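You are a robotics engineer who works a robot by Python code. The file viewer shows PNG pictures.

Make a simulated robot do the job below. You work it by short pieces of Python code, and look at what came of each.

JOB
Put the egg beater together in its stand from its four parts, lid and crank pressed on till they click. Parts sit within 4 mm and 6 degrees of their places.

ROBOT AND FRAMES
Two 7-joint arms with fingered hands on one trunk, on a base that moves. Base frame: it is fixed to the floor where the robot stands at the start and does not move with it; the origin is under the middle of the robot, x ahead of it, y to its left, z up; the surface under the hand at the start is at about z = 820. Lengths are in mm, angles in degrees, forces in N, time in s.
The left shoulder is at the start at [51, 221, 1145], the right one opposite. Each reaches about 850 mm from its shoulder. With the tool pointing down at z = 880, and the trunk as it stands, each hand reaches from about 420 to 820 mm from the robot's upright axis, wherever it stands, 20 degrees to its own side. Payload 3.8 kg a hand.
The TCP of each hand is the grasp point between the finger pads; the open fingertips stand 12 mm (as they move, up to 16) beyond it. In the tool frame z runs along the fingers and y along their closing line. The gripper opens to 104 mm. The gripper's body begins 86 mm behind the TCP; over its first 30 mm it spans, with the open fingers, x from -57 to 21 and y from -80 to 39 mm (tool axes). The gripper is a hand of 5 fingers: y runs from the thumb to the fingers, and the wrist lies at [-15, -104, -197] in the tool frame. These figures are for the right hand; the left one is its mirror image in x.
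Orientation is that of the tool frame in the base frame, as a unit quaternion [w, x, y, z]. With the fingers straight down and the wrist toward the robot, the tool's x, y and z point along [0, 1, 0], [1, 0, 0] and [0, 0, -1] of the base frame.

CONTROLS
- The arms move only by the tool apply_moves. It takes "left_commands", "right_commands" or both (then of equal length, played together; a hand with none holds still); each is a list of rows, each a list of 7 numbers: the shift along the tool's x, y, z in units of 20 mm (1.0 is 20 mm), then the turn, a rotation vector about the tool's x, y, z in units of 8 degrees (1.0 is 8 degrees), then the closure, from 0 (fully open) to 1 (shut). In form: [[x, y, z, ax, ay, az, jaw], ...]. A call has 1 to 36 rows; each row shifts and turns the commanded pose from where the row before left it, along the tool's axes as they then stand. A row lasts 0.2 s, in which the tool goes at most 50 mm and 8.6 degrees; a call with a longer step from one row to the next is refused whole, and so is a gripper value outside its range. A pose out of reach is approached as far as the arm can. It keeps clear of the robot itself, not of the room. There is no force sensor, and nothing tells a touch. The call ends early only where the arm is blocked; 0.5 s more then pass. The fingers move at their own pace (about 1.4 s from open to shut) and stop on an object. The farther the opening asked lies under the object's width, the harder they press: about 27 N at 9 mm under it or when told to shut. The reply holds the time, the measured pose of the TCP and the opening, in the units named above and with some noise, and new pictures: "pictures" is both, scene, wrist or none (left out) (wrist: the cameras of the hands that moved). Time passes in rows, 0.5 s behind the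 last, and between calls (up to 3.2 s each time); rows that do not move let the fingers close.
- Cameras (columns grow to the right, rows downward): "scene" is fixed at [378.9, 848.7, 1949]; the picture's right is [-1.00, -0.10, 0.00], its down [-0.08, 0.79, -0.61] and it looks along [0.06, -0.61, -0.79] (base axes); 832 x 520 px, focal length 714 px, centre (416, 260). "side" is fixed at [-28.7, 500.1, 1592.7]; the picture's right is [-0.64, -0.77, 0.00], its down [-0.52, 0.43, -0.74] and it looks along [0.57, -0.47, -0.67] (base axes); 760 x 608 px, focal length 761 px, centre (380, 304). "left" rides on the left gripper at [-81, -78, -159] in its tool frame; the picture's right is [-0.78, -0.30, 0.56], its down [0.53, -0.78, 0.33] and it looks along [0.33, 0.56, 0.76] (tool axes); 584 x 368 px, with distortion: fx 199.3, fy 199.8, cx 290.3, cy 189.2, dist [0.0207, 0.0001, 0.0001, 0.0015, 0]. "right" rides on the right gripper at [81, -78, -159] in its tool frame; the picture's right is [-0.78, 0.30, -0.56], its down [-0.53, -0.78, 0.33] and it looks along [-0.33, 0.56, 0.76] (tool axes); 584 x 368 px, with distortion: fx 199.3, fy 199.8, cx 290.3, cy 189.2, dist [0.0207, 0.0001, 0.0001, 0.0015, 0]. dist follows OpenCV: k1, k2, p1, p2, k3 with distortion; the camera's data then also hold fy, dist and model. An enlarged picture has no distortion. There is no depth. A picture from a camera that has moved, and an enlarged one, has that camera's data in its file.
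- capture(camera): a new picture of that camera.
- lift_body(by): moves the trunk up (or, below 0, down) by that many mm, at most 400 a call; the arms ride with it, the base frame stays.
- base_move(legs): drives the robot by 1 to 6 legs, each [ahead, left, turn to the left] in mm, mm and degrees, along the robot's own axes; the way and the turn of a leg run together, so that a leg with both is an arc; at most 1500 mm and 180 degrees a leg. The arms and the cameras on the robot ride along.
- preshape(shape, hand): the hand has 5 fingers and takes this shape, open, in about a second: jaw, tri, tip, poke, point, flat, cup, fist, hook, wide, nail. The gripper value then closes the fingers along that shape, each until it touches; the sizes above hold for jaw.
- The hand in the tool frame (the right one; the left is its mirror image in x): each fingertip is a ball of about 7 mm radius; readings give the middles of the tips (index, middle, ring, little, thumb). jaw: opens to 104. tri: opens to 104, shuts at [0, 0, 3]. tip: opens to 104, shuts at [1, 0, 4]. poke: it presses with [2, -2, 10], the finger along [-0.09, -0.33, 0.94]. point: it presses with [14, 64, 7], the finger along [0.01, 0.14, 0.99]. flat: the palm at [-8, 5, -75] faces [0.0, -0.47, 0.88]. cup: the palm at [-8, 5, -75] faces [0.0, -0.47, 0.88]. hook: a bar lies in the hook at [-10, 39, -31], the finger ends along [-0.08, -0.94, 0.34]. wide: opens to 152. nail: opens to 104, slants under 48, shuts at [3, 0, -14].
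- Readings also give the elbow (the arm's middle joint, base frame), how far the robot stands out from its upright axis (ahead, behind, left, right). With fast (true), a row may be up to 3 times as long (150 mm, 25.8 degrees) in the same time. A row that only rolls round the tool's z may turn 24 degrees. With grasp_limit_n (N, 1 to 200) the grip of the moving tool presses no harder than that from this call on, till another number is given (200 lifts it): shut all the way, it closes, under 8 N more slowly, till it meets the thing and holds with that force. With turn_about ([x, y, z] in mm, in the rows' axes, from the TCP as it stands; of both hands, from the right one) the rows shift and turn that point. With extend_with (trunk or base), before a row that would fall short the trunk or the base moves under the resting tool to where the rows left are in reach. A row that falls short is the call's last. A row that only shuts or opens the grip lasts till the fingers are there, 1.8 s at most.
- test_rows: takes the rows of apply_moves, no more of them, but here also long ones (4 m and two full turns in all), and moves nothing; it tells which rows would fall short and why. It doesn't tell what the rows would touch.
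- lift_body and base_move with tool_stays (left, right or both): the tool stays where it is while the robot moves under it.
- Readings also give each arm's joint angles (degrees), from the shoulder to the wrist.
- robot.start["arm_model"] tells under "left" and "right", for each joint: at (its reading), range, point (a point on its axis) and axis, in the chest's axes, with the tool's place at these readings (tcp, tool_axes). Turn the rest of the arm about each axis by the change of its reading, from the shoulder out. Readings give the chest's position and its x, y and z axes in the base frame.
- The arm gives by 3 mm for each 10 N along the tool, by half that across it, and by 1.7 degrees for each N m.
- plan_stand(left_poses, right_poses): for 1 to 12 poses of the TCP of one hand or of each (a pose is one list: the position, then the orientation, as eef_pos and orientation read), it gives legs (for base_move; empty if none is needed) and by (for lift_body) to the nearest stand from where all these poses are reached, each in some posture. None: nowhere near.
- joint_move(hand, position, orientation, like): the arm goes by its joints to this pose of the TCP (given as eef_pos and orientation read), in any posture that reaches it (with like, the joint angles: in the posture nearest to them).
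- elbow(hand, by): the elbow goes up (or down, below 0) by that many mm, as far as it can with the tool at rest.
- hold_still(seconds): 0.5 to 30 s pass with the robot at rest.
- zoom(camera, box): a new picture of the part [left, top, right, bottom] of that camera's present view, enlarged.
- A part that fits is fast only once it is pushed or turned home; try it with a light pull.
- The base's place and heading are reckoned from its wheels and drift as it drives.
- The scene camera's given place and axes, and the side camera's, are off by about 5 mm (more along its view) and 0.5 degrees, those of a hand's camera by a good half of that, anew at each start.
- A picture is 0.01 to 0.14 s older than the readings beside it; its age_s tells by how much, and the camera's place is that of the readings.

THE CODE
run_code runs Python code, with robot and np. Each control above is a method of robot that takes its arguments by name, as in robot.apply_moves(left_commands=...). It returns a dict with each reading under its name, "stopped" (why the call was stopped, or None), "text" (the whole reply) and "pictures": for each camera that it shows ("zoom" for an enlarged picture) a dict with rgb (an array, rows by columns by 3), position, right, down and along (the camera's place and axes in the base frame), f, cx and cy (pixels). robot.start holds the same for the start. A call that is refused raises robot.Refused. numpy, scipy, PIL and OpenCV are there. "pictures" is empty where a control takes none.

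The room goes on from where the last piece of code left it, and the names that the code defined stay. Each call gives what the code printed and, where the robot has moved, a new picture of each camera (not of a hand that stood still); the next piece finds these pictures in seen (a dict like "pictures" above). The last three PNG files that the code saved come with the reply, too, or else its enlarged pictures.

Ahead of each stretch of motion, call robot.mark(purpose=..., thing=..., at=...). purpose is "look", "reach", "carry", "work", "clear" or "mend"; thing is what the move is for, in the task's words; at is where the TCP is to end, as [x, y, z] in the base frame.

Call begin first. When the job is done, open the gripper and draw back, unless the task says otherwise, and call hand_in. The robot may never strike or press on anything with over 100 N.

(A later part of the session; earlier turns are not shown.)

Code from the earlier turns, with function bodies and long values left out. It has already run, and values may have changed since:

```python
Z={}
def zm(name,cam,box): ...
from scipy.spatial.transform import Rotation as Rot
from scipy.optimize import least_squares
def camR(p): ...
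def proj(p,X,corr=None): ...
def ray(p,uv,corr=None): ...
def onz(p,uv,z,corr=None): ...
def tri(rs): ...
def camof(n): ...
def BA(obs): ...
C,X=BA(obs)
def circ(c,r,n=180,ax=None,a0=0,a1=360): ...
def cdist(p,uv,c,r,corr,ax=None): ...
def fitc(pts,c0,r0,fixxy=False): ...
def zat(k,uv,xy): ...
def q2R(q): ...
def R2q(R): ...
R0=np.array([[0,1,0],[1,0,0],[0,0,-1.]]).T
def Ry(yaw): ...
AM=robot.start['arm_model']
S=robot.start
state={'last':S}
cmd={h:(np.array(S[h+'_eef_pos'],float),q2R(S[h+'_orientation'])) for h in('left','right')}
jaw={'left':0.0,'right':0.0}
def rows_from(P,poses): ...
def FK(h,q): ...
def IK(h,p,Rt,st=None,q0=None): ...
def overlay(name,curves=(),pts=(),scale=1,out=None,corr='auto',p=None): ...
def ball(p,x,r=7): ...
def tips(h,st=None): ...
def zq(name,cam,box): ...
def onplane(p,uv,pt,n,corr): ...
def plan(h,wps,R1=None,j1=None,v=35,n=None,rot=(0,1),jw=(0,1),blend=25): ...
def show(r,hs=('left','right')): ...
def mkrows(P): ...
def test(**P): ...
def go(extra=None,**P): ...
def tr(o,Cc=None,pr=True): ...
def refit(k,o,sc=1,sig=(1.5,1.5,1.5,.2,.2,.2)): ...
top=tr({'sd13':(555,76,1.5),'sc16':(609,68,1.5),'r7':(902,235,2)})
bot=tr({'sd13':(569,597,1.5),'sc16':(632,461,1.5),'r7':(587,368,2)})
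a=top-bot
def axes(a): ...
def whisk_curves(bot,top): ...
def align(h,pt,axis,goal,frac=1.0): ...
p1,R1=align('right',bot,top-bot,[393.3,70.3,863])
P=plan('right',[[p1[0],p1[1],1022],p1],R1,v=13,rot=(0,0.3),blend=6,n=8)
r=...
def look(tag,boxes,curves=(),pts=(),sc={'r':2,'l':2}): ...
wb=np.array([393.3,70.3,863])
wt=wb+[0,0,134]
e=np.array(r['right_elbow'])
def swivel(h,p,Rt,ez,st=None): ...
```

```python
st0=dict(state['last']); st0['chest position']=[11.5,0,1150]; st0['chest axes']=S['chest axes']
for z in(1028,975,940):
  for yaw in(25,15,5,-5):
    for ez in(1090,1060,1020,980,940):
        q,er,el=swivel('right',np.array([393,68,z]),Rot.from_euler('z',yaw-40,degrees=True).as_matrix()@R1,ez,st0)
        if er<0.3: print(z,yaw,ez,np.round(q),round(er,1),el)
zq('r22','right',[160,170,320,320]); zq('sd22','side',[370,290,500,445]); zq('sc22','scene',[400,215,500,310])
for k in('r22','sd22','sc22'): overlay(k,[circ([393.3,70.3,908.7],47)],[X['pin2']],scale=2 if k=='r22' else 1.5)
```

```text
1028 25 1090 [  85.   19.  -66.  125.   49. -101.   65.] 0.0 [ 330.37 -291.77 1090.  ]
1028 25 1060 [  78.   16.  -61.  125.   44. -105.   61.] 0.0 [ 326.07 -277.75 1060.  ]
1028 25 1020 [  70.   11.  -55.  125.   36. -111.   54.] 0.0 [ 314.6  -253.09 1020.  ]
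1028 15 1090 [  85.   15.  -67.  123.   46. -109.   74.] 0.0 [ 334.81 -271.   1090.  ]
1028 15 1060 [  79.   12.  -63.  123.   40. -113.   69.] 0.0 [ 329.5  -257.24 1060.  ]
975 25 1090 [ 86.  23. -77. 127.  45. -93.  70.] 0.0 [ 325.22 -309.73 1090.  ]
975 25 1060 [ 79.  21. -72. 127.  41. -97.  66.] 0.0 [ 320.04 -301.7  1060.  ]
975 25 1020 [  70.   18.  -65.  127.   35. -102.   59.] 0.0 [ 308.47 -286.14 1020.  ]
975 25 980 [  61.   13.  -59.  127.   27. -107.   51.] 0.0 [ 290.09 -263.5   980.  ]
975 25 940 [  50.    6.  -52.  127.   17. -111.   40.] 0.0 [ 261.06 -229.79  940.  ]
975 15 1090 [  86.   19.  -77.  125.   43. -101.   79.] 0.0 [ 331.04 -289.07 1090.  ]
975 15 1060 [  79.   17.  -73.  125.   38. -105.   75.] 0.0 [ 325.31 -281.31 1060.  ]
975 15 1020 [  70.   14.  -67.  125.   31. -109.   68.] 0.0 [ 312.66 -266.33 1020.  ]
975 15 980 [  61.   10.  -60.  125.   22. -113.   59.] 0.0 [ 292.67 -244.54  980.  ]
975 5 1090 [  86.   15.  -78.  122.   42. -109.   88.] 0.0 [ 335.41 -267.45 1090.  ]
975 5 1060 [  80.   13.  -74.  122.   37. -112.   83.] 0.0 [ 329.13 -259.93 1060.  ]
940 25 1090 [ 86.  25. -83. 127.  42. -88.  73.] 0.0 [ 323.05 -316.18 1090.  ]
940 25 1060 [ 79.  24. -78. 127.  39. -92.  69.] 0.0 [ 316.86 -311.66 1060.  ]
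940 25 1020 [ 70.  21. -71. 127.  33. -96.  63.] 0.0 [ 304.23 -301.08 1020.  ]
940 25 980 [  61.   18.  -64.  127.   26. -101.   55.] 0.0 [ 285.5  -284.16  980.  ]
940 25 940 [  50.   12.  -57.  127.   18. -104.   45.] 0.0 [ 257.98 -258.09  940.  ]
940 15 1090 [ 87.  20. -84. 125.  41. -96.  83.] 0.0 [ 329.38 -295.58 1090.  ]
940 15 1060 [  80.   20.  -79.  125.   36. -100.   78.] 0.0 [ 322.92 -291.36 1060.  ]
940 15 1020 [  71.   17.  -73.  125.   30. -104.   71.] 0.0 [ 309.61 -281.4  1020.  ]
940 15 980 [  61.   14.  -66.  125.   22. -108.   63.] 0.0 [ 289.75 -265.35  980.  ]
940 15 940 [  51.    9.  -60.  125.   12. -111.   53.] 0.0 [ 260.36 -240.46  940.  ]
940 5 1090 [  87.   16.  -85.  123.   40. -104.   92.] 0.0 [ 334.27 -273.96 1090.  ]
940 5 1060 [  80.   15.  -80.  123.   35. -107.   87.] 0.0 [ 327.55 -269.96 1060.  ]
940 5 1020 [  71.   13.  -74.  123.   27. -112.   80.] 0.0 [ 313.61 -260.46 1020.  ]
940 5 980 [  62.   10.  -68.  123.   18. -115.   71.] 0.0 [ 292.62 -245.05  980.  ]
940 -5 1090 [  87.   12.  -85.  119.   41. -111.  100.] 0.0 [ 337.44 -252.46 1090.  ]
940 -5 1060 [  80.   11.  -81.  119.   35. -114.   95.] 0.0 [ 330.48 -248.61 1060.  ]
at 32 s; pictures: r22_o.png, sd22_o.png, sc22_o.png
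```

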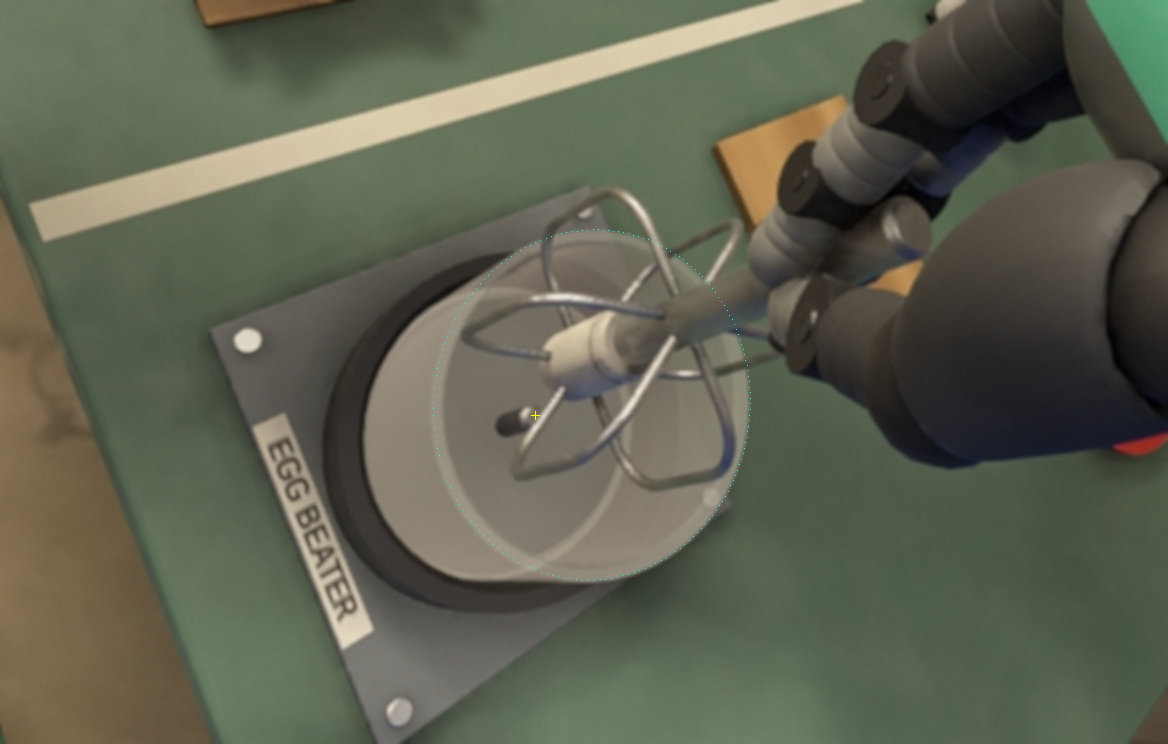

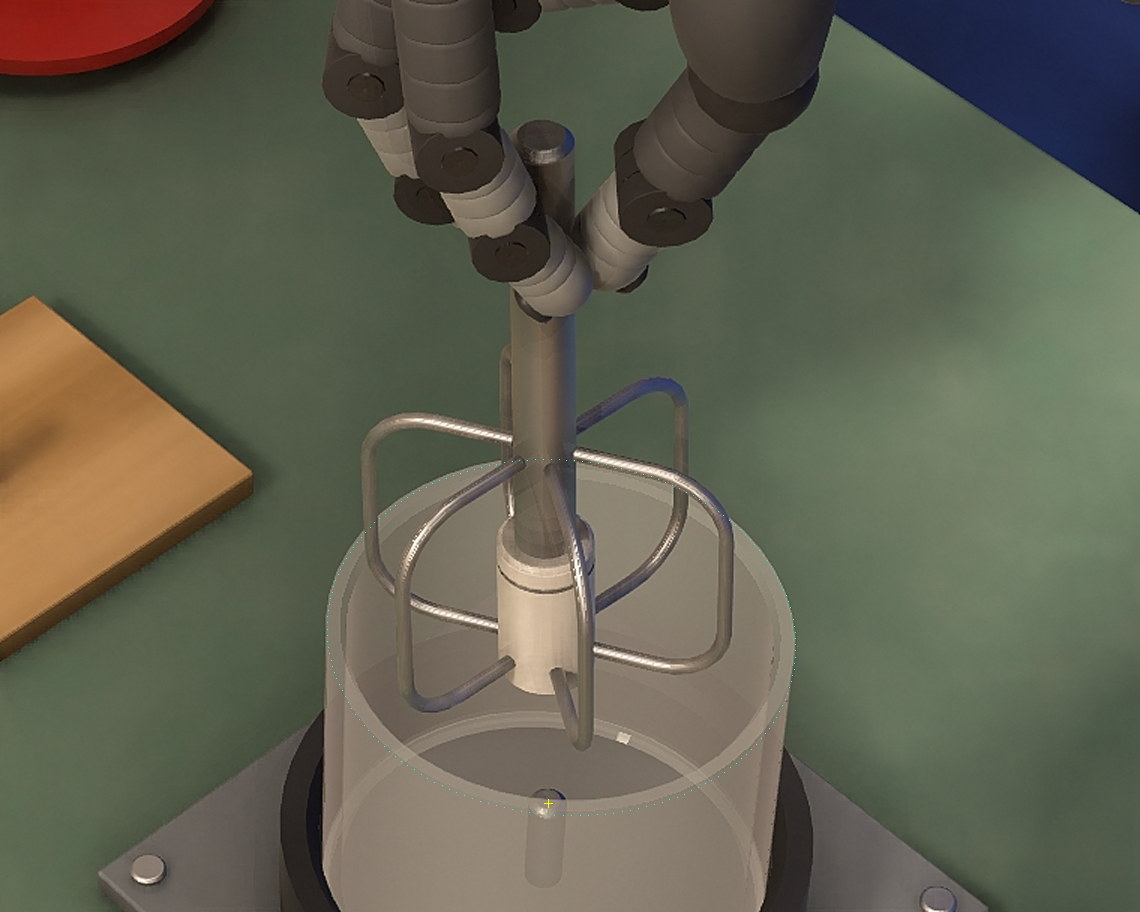

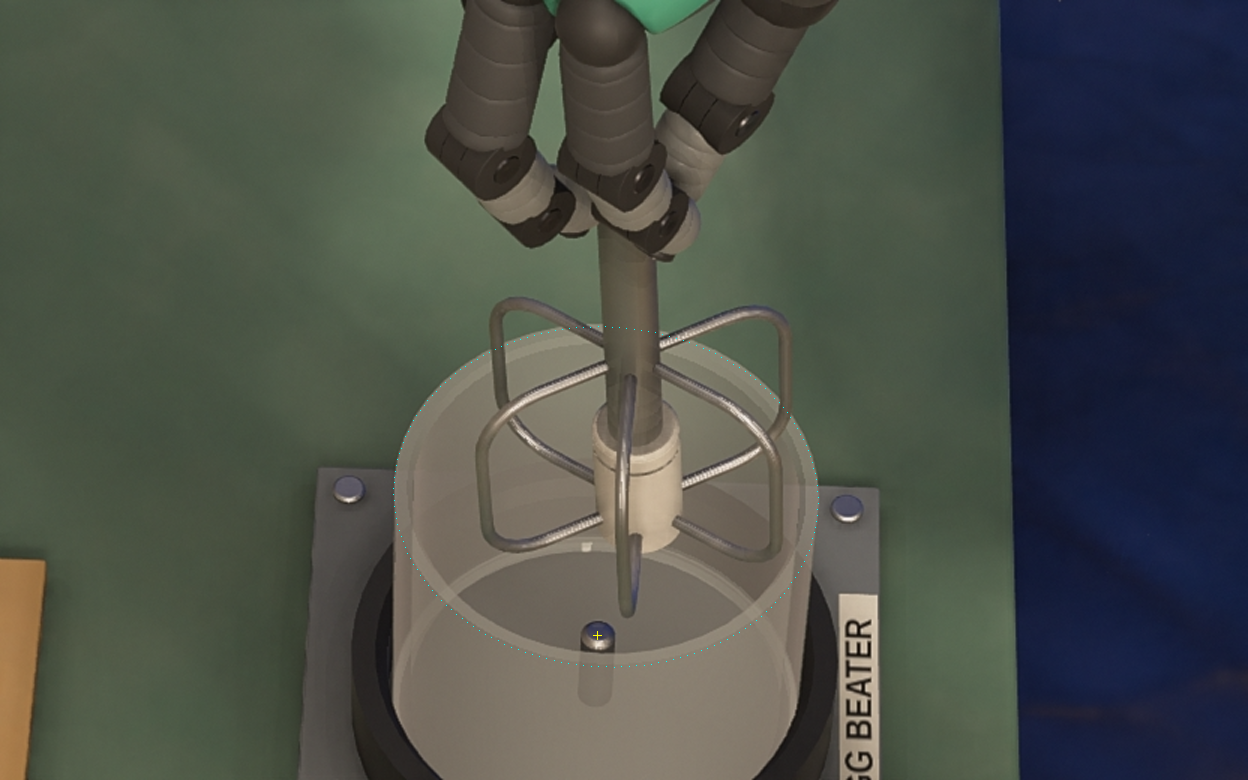

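```python
refit('r22',{'sC':(247,341),'sD':(399,712),'pin2':(529,416)},2)
def plane_of(k,uv1,uv2,sc):
    cr=C.get(k,C[camof(k)]); c,d1=ray(Z[k],np.array(uv1)/sc,cr); _,d2=ray(Z[k],np.array(uv2)/sc,cr); n=np.cross(d1,d2); return c,n/np.linalg.norm(n)
top=tr({'sd22':(545,135,1.5),'r22':(908,229,2)})
bot=tr({'sd22':(547,658,1.5),'sc22':(640,515,1.5),'r22':(574,362,2)})
c_,n_=plane_of('sc22',(628,260),(640,515),1.5); print('top off scene plane',(top-c_)@n_)
a=top-bot; print(np.linalg.norm(a),np.degrees(a[:2]/a[2]))
def align2(h,pt,axis,goal,dyaw=0):
    p,R=align(h,pt,axis,goal); Q=Rot.from_euler('z',dyaw,degrees=True).as_matrix(); g=np.array(goal,float)
    return g+Q@(p-g),Q@R
p1,R1=align2('right',bot,top-bot,[393.3,73,bot[2]],-24); print(p1, Rot.from_matrix(R1@R0.T).as_euler('xyz',degrees=True))
for ez in(1060,1040): print(swivel('right',p1,R1,ez,st0))
robot.mark(purpose='mend',thing='right elbow off the screen, whisk upright over the cup',at=[float(x) for x in p1])
P=plan('right',[p1],R1,n=5)
if test(right=P):
    r=go(right=P); print(r['stands out'],r['chest axes'])
    look('23',{'r':('right',[160,170,320,320]),'sd':('side',[370,290,500,445]),'sc':('scene',[400,215,500,310])},[circ([393.3,70.3,908.7],47)],[X['pin2']])
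```

```text
r22 corr [ 1.06 -0.58 -0.58  0.08  0.06  0.01] res [-0.83 -0.5   0.2  -0.34  0.8   0.82]
[ 392.98   83.47 1051.32] miss [0.56, 0.56]
[385.07  82.46 917.33] miss [0.56, 0.3, 0.41]
top off scene plane -1.39079140296748
134.22251853294134 [3.38 0.43]
[ 386.55   70.87 1028.05] [-3.43 -4.68 16.85]
(array([  78.82,   10.98,  -63.53,  123.99,   38.88, -114.08,   67.68]), np.float64(2.757555495666387e-06), array([ 330.25, -250.8 , 1060.  ]))
(array([  76.81,   10.18,  -62.31,  124.05,   36.9 , -115.  ,   65.96]), np.float64(1.0085451746934864), array([ 327.64, -247.03, 1050.67]))
TEST every row is in reach
t 33.3 stopped None
right [ 389.1   60.6 1029.3] err [  2.55 -10.27   1.25] rot err [ 0.86 -0.02 -0.22] gap 0.4 
  tips [[8.2, 4.1, 3.6], [-9.2, 12.1, 5.3], [-25.3, -4.1, -65.1], [-37.6, -4.2, -70.0], [1.0, -4.5, 2.2]] 
  q [87.8, 17.8, -68.9, 126.0, 47.9, -107.1, 74.6] elbow [334.1, -281.8, 1104.3]
base [2.2, -2.5, -0.3] chest [12.7, 0.3, 1150.3]
[752.0, 338.0, 484.0, 354.0] [[0.9896, 0.0023, -0.1441], [-0.0023, 1.0, -0.0002], [0.1441, 0.0005, 0.9896]]
at 33 s; pictures: scene, right, left, side, r23_o.png, sd23_o.png, sc23_o.png
```

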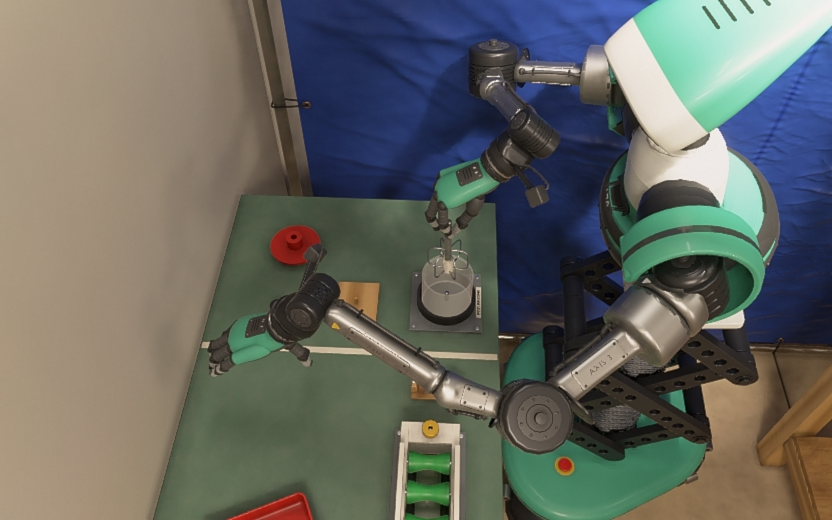

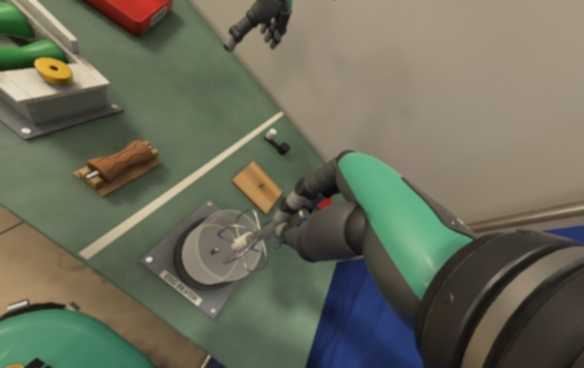

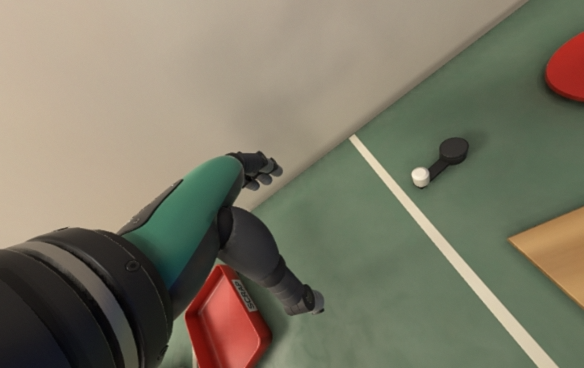

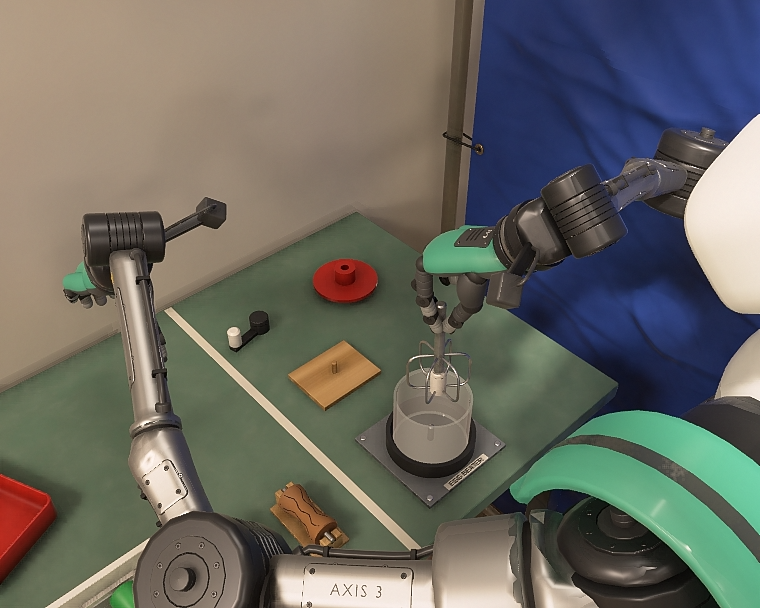

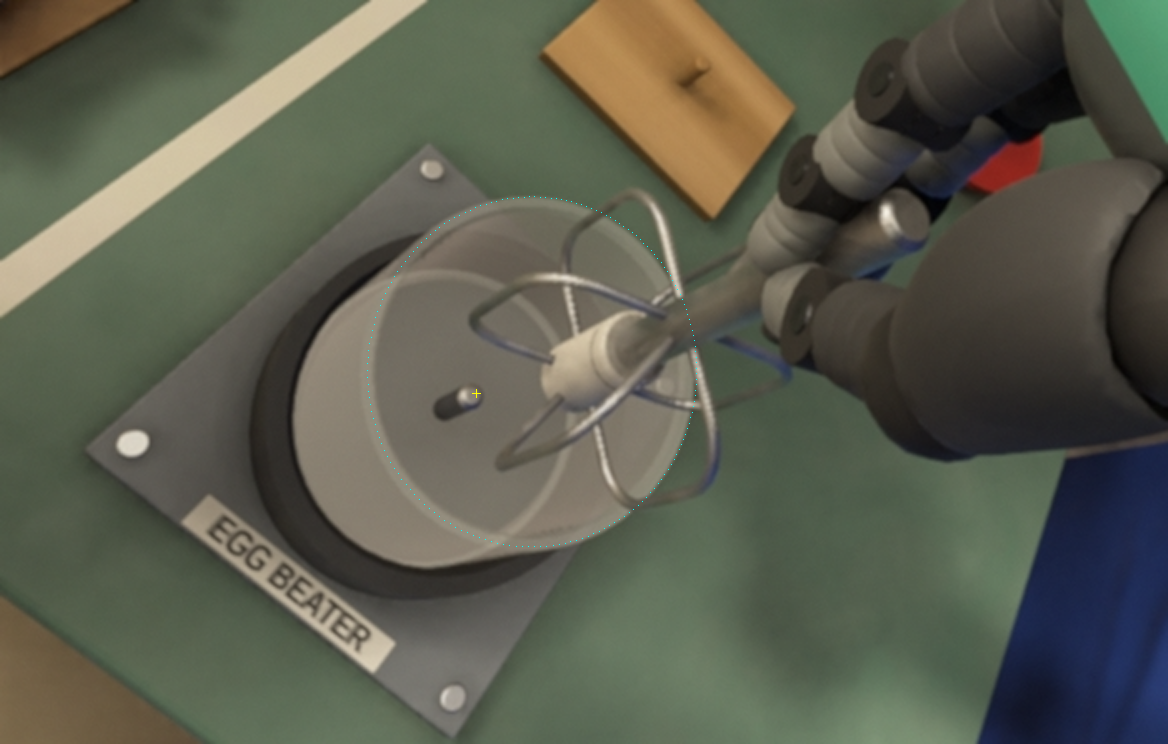

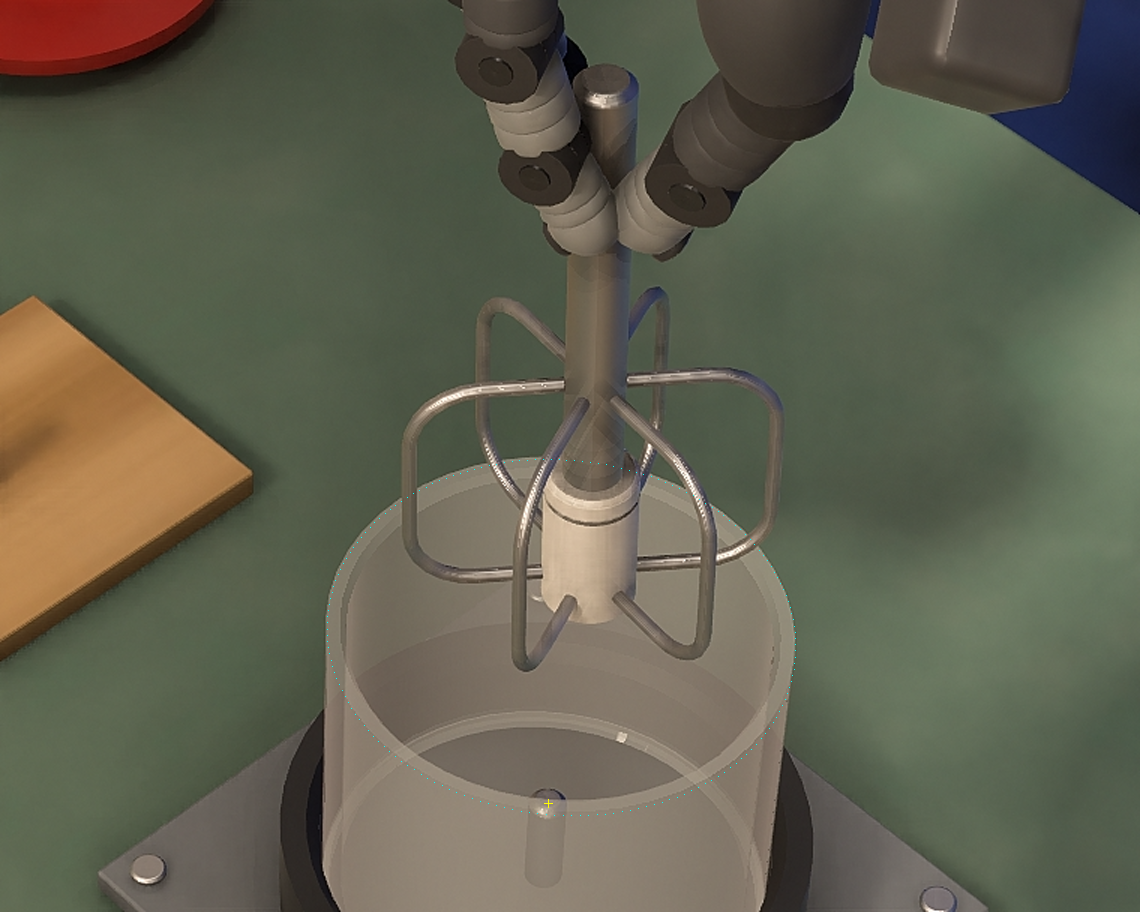

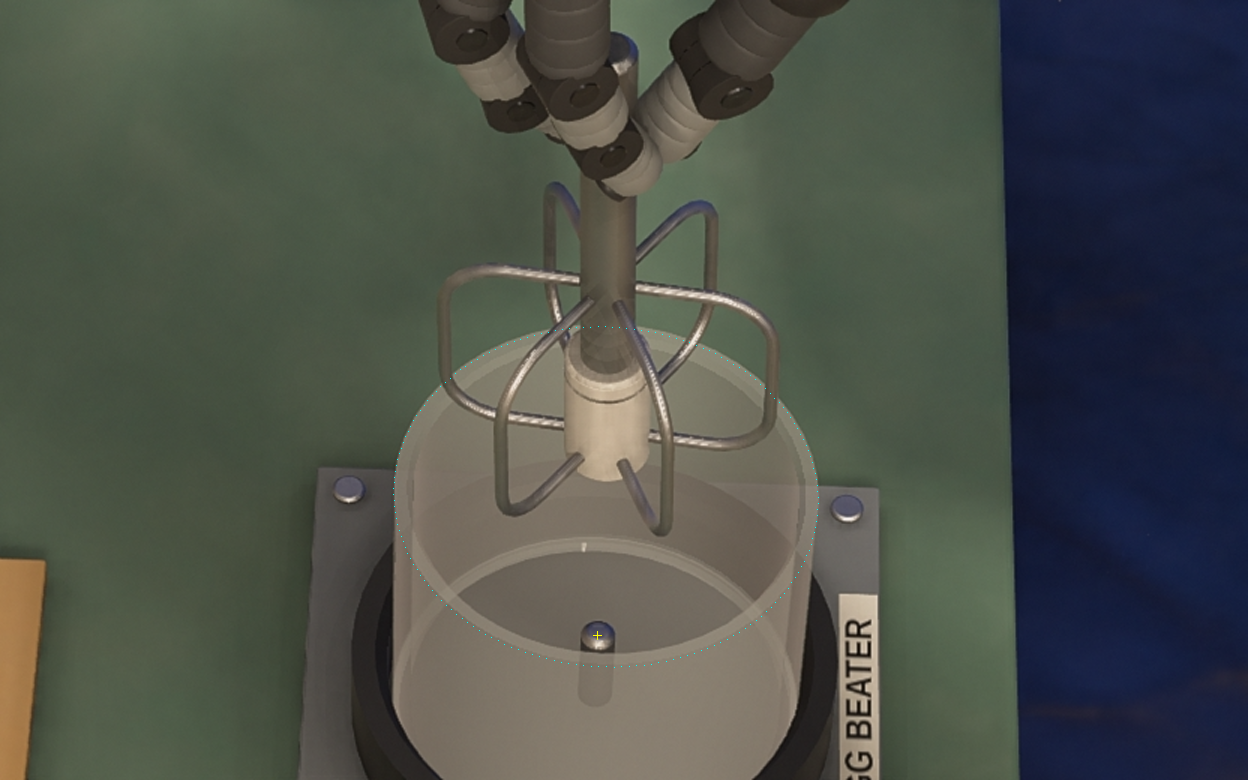

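```python
refit('r23',{'sB':(431,169),'sC':(132,443),'sD':(453,697),'pin2':(470,396)},2)
top=tr({'sd23':(606,80,1.5),'r23':(907,217,2),'sc23':(609,49,1.5)})
bot=tr({'sd23':(588,588,1.5),'sc23':(607,445,1.5),'r23':(575,374,2)})
a=top-bot; print(np.linalg.norm(a),np.degrees(a[:2]/a[2]))
def swivel6(h,p,Rt,q6,st=None):
    st=st or state['last']; cp=np.array(st['chest position']); cR=np.array(st['chest axes']).T
    q0=np.array(st[h+'_joint angles']); rg=np.array(AM[h]['range'])
    def res(q):
        a,b,pts=FK(h,q); return np.r_[cR@a+cp-p,300*Rot.from_matrix((cR@b).T@Rt).as_rotvec(),(q[5]-q6),0.0005*(q-q0)]
    s=least_squares(res,np.clip(q0,rg[:,0]+.5,rg[:,1]-.5),bounds=(rg[:,0],rg[:,1]))
    return np.round(s.x),round(float(np.linalg.norm(s.fun[:6])),1),cR@FK(h,s.x)[2][3]+cp
off=np.array(r['right_eef_pos'])-cmd['right'][0]; Qe=q2R(r['right_orientation'])@cmd['right'][1].T
print(swivel6('right',cmd['right'][0]+off,Qe@cmd['right'][1],-107.1))
for zb,dy in[(917,0),(905,-4),(890,-8),(863,-12),(863,-16),(863,-20),(830,-12),(830,-16),(830,-20),(830,-25)]:
    p1,R1=align2('right',bot,top-bot,[393.3,70.3,zb],dy)
    print(zb,dy,p1+off,swivel6('right',p1+off,Qe@R1,-107),swivel('right',p1+off,Qe@R1,1100)[2])
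```

```text
r23 corr [ 0.74 -0.26  1.11  0.11  0.1  -0.03] res [-0.11 -0.1   0.05  0.07 -0.02 -0.36  0.16  0.34]
[ 397.99   64.56 1050.97] miss [0.27, 0.33, 0.24]
[393.75  63.2  916.53] miss [0.44, 0.18, 0.41]
134.5101330507174 [1.81 0.58]
(array([  88.,   18.,  -69.,  126.,   48., -107.,   75.]), 0.0, array([ 336.46, -282.55, 1103.77]))
917 0 [ 385.14   66.58 1029.55] (array([  89.,   17.,  -71.,  127.,   46., -107.,   77.]), 0.0, array([ 337.79, -278.58, 1107.37])) [ 337.23 -276.04 1100.  ]
905 -4 [ 385.62   67.31 1017.55] (array([  92.,   16.,  -75.,  126.,   47., -107.,   83.]), 0.0, array([ 339.64, -275.62, 1118.77])) [ 338.29 -270.31 1100.  ]
890 -8 [ 386.15   68.   1002.55] (array([  94.,   16.,  -79.,  125.,   47., -107.,   89.]), 0.0, array([ 341.14, -270.92, 1127.23])) [ 339.15 -265.02 1100.  ]
863 -12 [386.73  68.66 975.55] (array([  94.,   14.,  -84.,  124.,   45., -107.,   95.]), 0.0, array([ 341.92, -264.71, 1123.82])) [ 339.65 -261.66 1100.  ]
863 -16 [387.36  69.28 975.55] (array([  98.,   13.,  -87.,  123.,   49., -107.,  101.]), 0.0, array([ 343.81, -256.48, 1144.87])) [ 340.87 -251.91 1100.  ]
863 -20 [388.02  69.85 975.55] (array([ 102.,   11.,  -90.,  121.,   53., -107.,  106.]), 0.0, array([ 344.18, -247.5 , 1163.34])) [ 342.39 -243.53 1105.08]
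830 -12 [386.73  68.66 942.55] (array([  87.,   15.,  -86.,  124.,   38., -107.,   94.]), 0.0, array([ 337.24, -265.73, 1089.69])) [ 338.94 -266.36 1100.  ]
830 -16 [387.36  69.28 942.55] (array([  92.,   13.,  -89.,  122.,   42., -107.,  101.]), 0.0, array([ 342.06, -257.01, 1113.56])) [ 340.33 -256.58 1100.  ]
830 -20 [388.02  69.85 942.55] (array([  96.,   11.,  -92.,  121.,   47., -107.,  107.]), 0.0, array([ 344.58, -247.34, 1133.99])) [ 341.35 -247.08 1100.  ]
830 -25 [388.91  70.49 942.55] (array([ 101.,    9.,  -95.,  118.,   52., -107.,  113.]), 0.0, array([ 345.46, -234.75, 1155.4 ])) [ 342.16 -235.66 1100.  ]
at 33 s; pictures: none, as the robot has not moved
```

```python
def part_path(h,pt,axis,goal_xy,zs,fs,yaws,tilt=1.0):
    out=[]
    for z,f,y in zip(zs,fs,yaws):
        g=np.r_[pt[:2]+(np.array(goal_xy)-pt[:2])*f,z]
        p,R=align(h,pt,axis,g,f*tilt); Q=Rot.from_euler('z',y,degrees=True).as_matrix()
        out.append((g+Q@(p-g),Q@R,jaw[h]))
    return out
P=part_path('right',bot,top-bot,[393.3,70.3],[916,913,906,895,882,870,863],[.5,1,1,1,1,1,1],[-1.5,-4.5,-8,-11,-13.5,-15,-15])
robot.mark(purpose='carry',thing='whisk onto the pin in the cup',at=[float(P[-1][0][0]),float(P[-1][0][1]),942])
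if test(right=P):
    r=go(right=P); print(r['stands out'],r['chest axes'])
    wb=np.array([393.3,70.3,863]); wt=wb+[0,0,134.3]
    look('24',{'r':('right',[160,170,320,320]),'sd':('side',[370,325,500,460]),'sc':('scene',[400,232,500,312])},[],[X['pin2'],wt])
```

```text
TEST every row is in reach
t 35.2 stopped None
right [388.   70.6 972.7] err [ 3.36 -8.8  -1.6 ] rot err [ 0.54  0.15 -0.08] gap 0.4 
  tips [[8.2, 4.1, 3.6], [-9.2, 12.1, 5.3], [-25.3, -4.1, -65.1], [-37.6, -4.2, -70.0], [1.0, -4.5, 2.2]] 
  q [98.3, 13.1, -87.2, 122.6, 49.5, -106.2, 100.0] elbow [343.8, -258.4, 1144.9]
base [2.1, -2.5, -0.3] chest [13.3, 1.4, 1150.0]
[752.0, 338.0, 484.0, 326.0] [[0.9895, 0.0023, -0.1447], [-0.0024, 1.0, -0.0001], [0.1447, 0.0005, 0.9895]]
at 35 s; pictures: scene, right, side, r24_o.png, sd24_o.png, sc24_o.png
```

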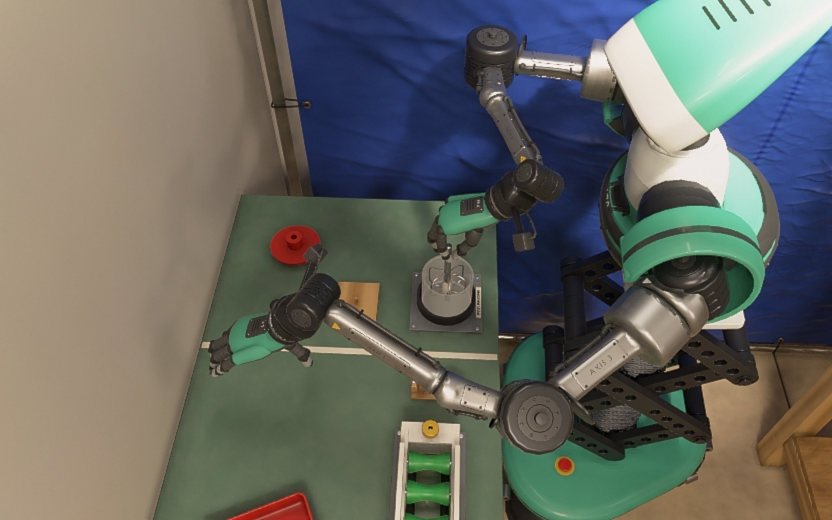

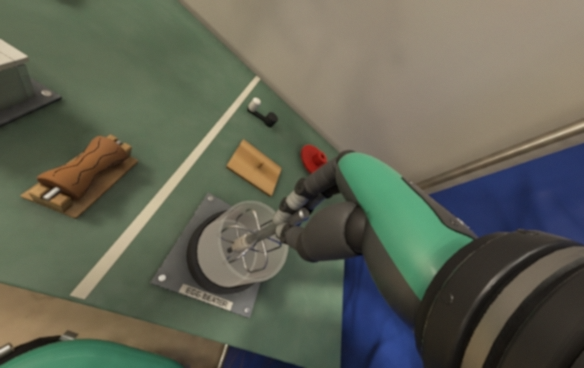

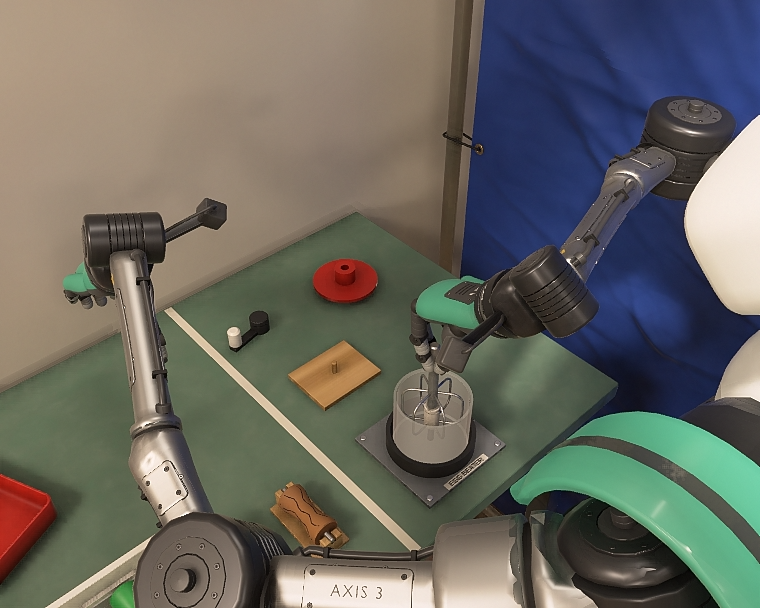

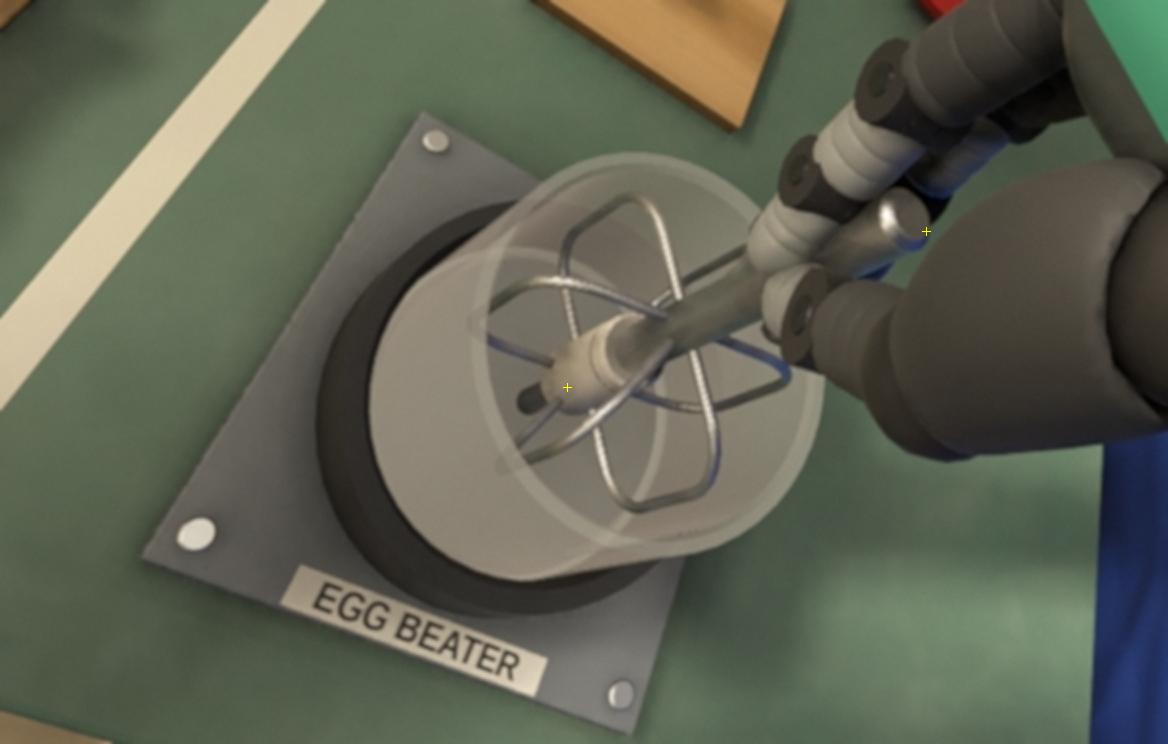

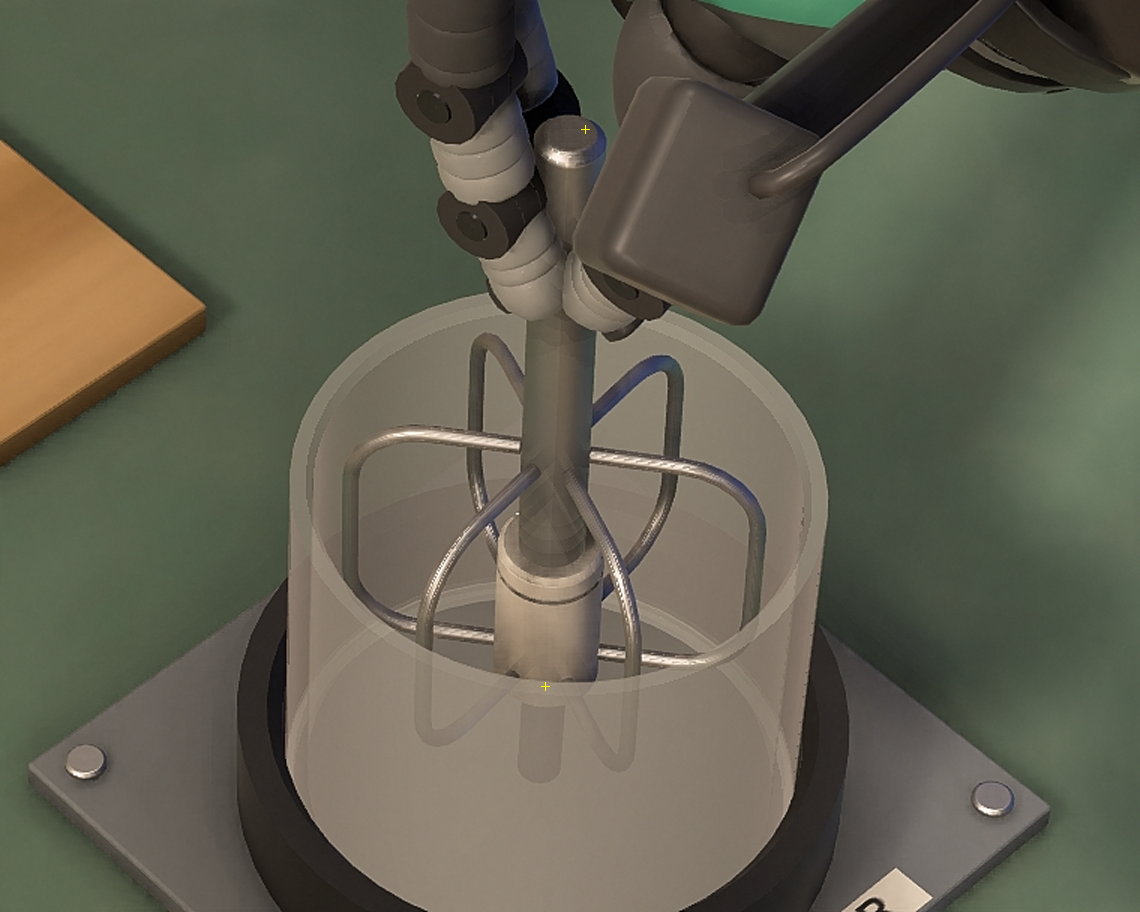

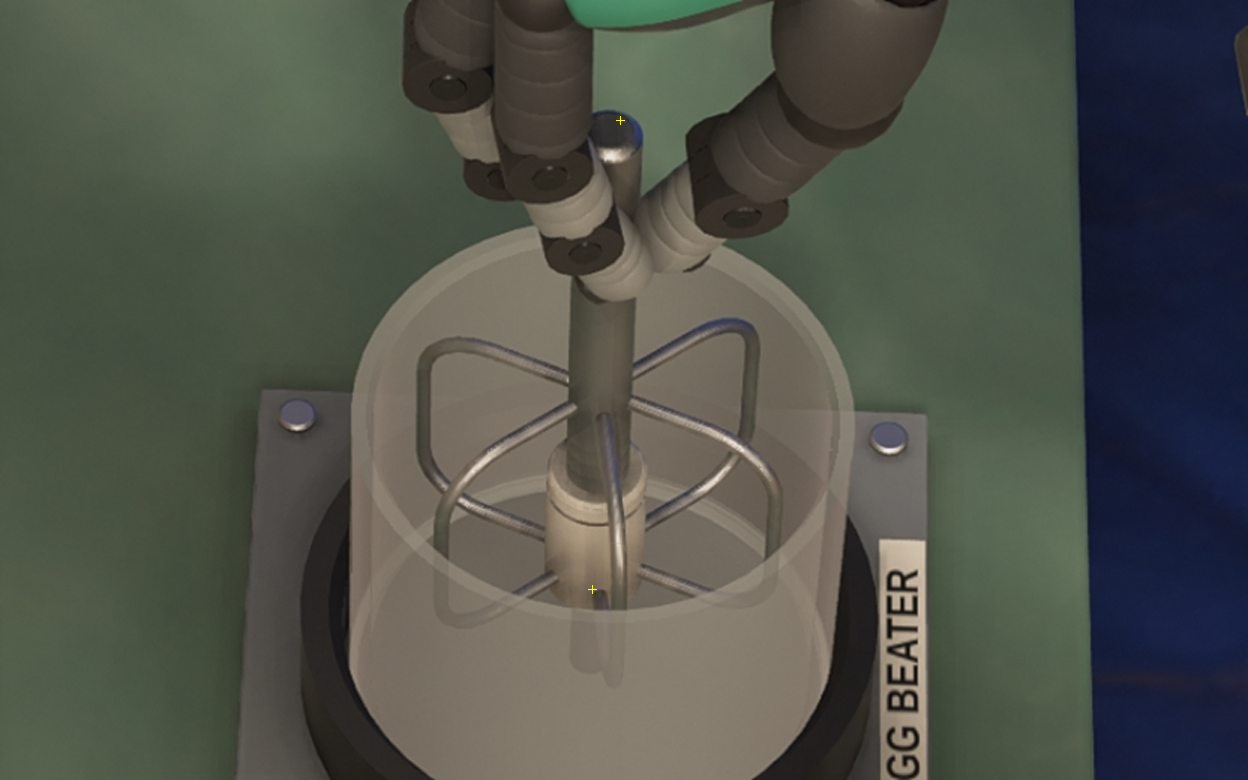

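```python
refit('r24',{'sB':(435,140),'sC':(196,534),'sD':(621,694)},2)
top=tr({'sd24':(570,135,1.5),'r24':(908,217,2),'sc24':(610,130,1.5)})
bot=tr({'sd24':(546,667,1.5),'sc24':(593,570,1.5),'r24':(575,380,2)})
a=top-bot; print(np.linalg.norm(a),np.degrees(a[:2]/a[2]))
assert np.linalg.norm(bot[:2]-[393.3,70.3])<2.5
P=part_path('right',bot,top-bot,[393.3,70.3],[bot[2]-2,854,849,842,835,831,829.5],[1]*7,[0]*7)
robot.mark(purpose='carry',thing='whisk onto the pin in the cup',at=[float(x) for x in P[-1][0]+off])
if test(right=P):
    r=go(right=P); print(r['stands out'],r['chest axes'])
    look('25',{'r':('right',[160,170,320,320]),'sd':('side',[370,325,500,460]),'sc':('scene',[400,240,500,320])},[circ([393.3,70.3,829.5],9.5,40)],[[393.3,70.3,964]])
```

```text
r24 corr [ 0.59  0.27 -0.46  0.02  0.02 -0.08] res [ 0.02 -0.17 -0.03  0.25  0.1  -0.11]
[394.88  72.39 996.07] miss [0.16, 0.5, 0.44]
[393.32  70.33 859.96] miss [0.4, 0.22, 0.34]
136.13244696493112 [0.65 0.87]
TEST every row is in reach
t 37.0 stopped None
right [386.5  69.9 943.3] err [ 3.18 -7.74 -0.56] rot err [ 0.74 -0.07 -0.15] gap 0.1 
  tips [[8.2, 4.1, 3.6], [-9.2, 12.1, 5.3], [-25.3, -4.1, -65.1], [-37.6, -4.2, -70.0], [1.0, -4.5, 2.2]] 
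  q [99.1, 13.9, -93.5, 124.0, 46.8, -101.9, 104.8] elbow [343.0, -261.0, 1145.2]
base [2.1, -2.5, -0.3] chest [13.3, 1.3, 1150.0]
[752.0, 338.0, 484.0, 326.0] [[0.9895, 0.0024, -0.1447], [-0.0024, 1.0, 0.0], [0.1447, 0.0004, 0.9895]]
at 37 s; pictures: scene, right, side, r25_o.png, sd25_o.png, sc25_o.png
```

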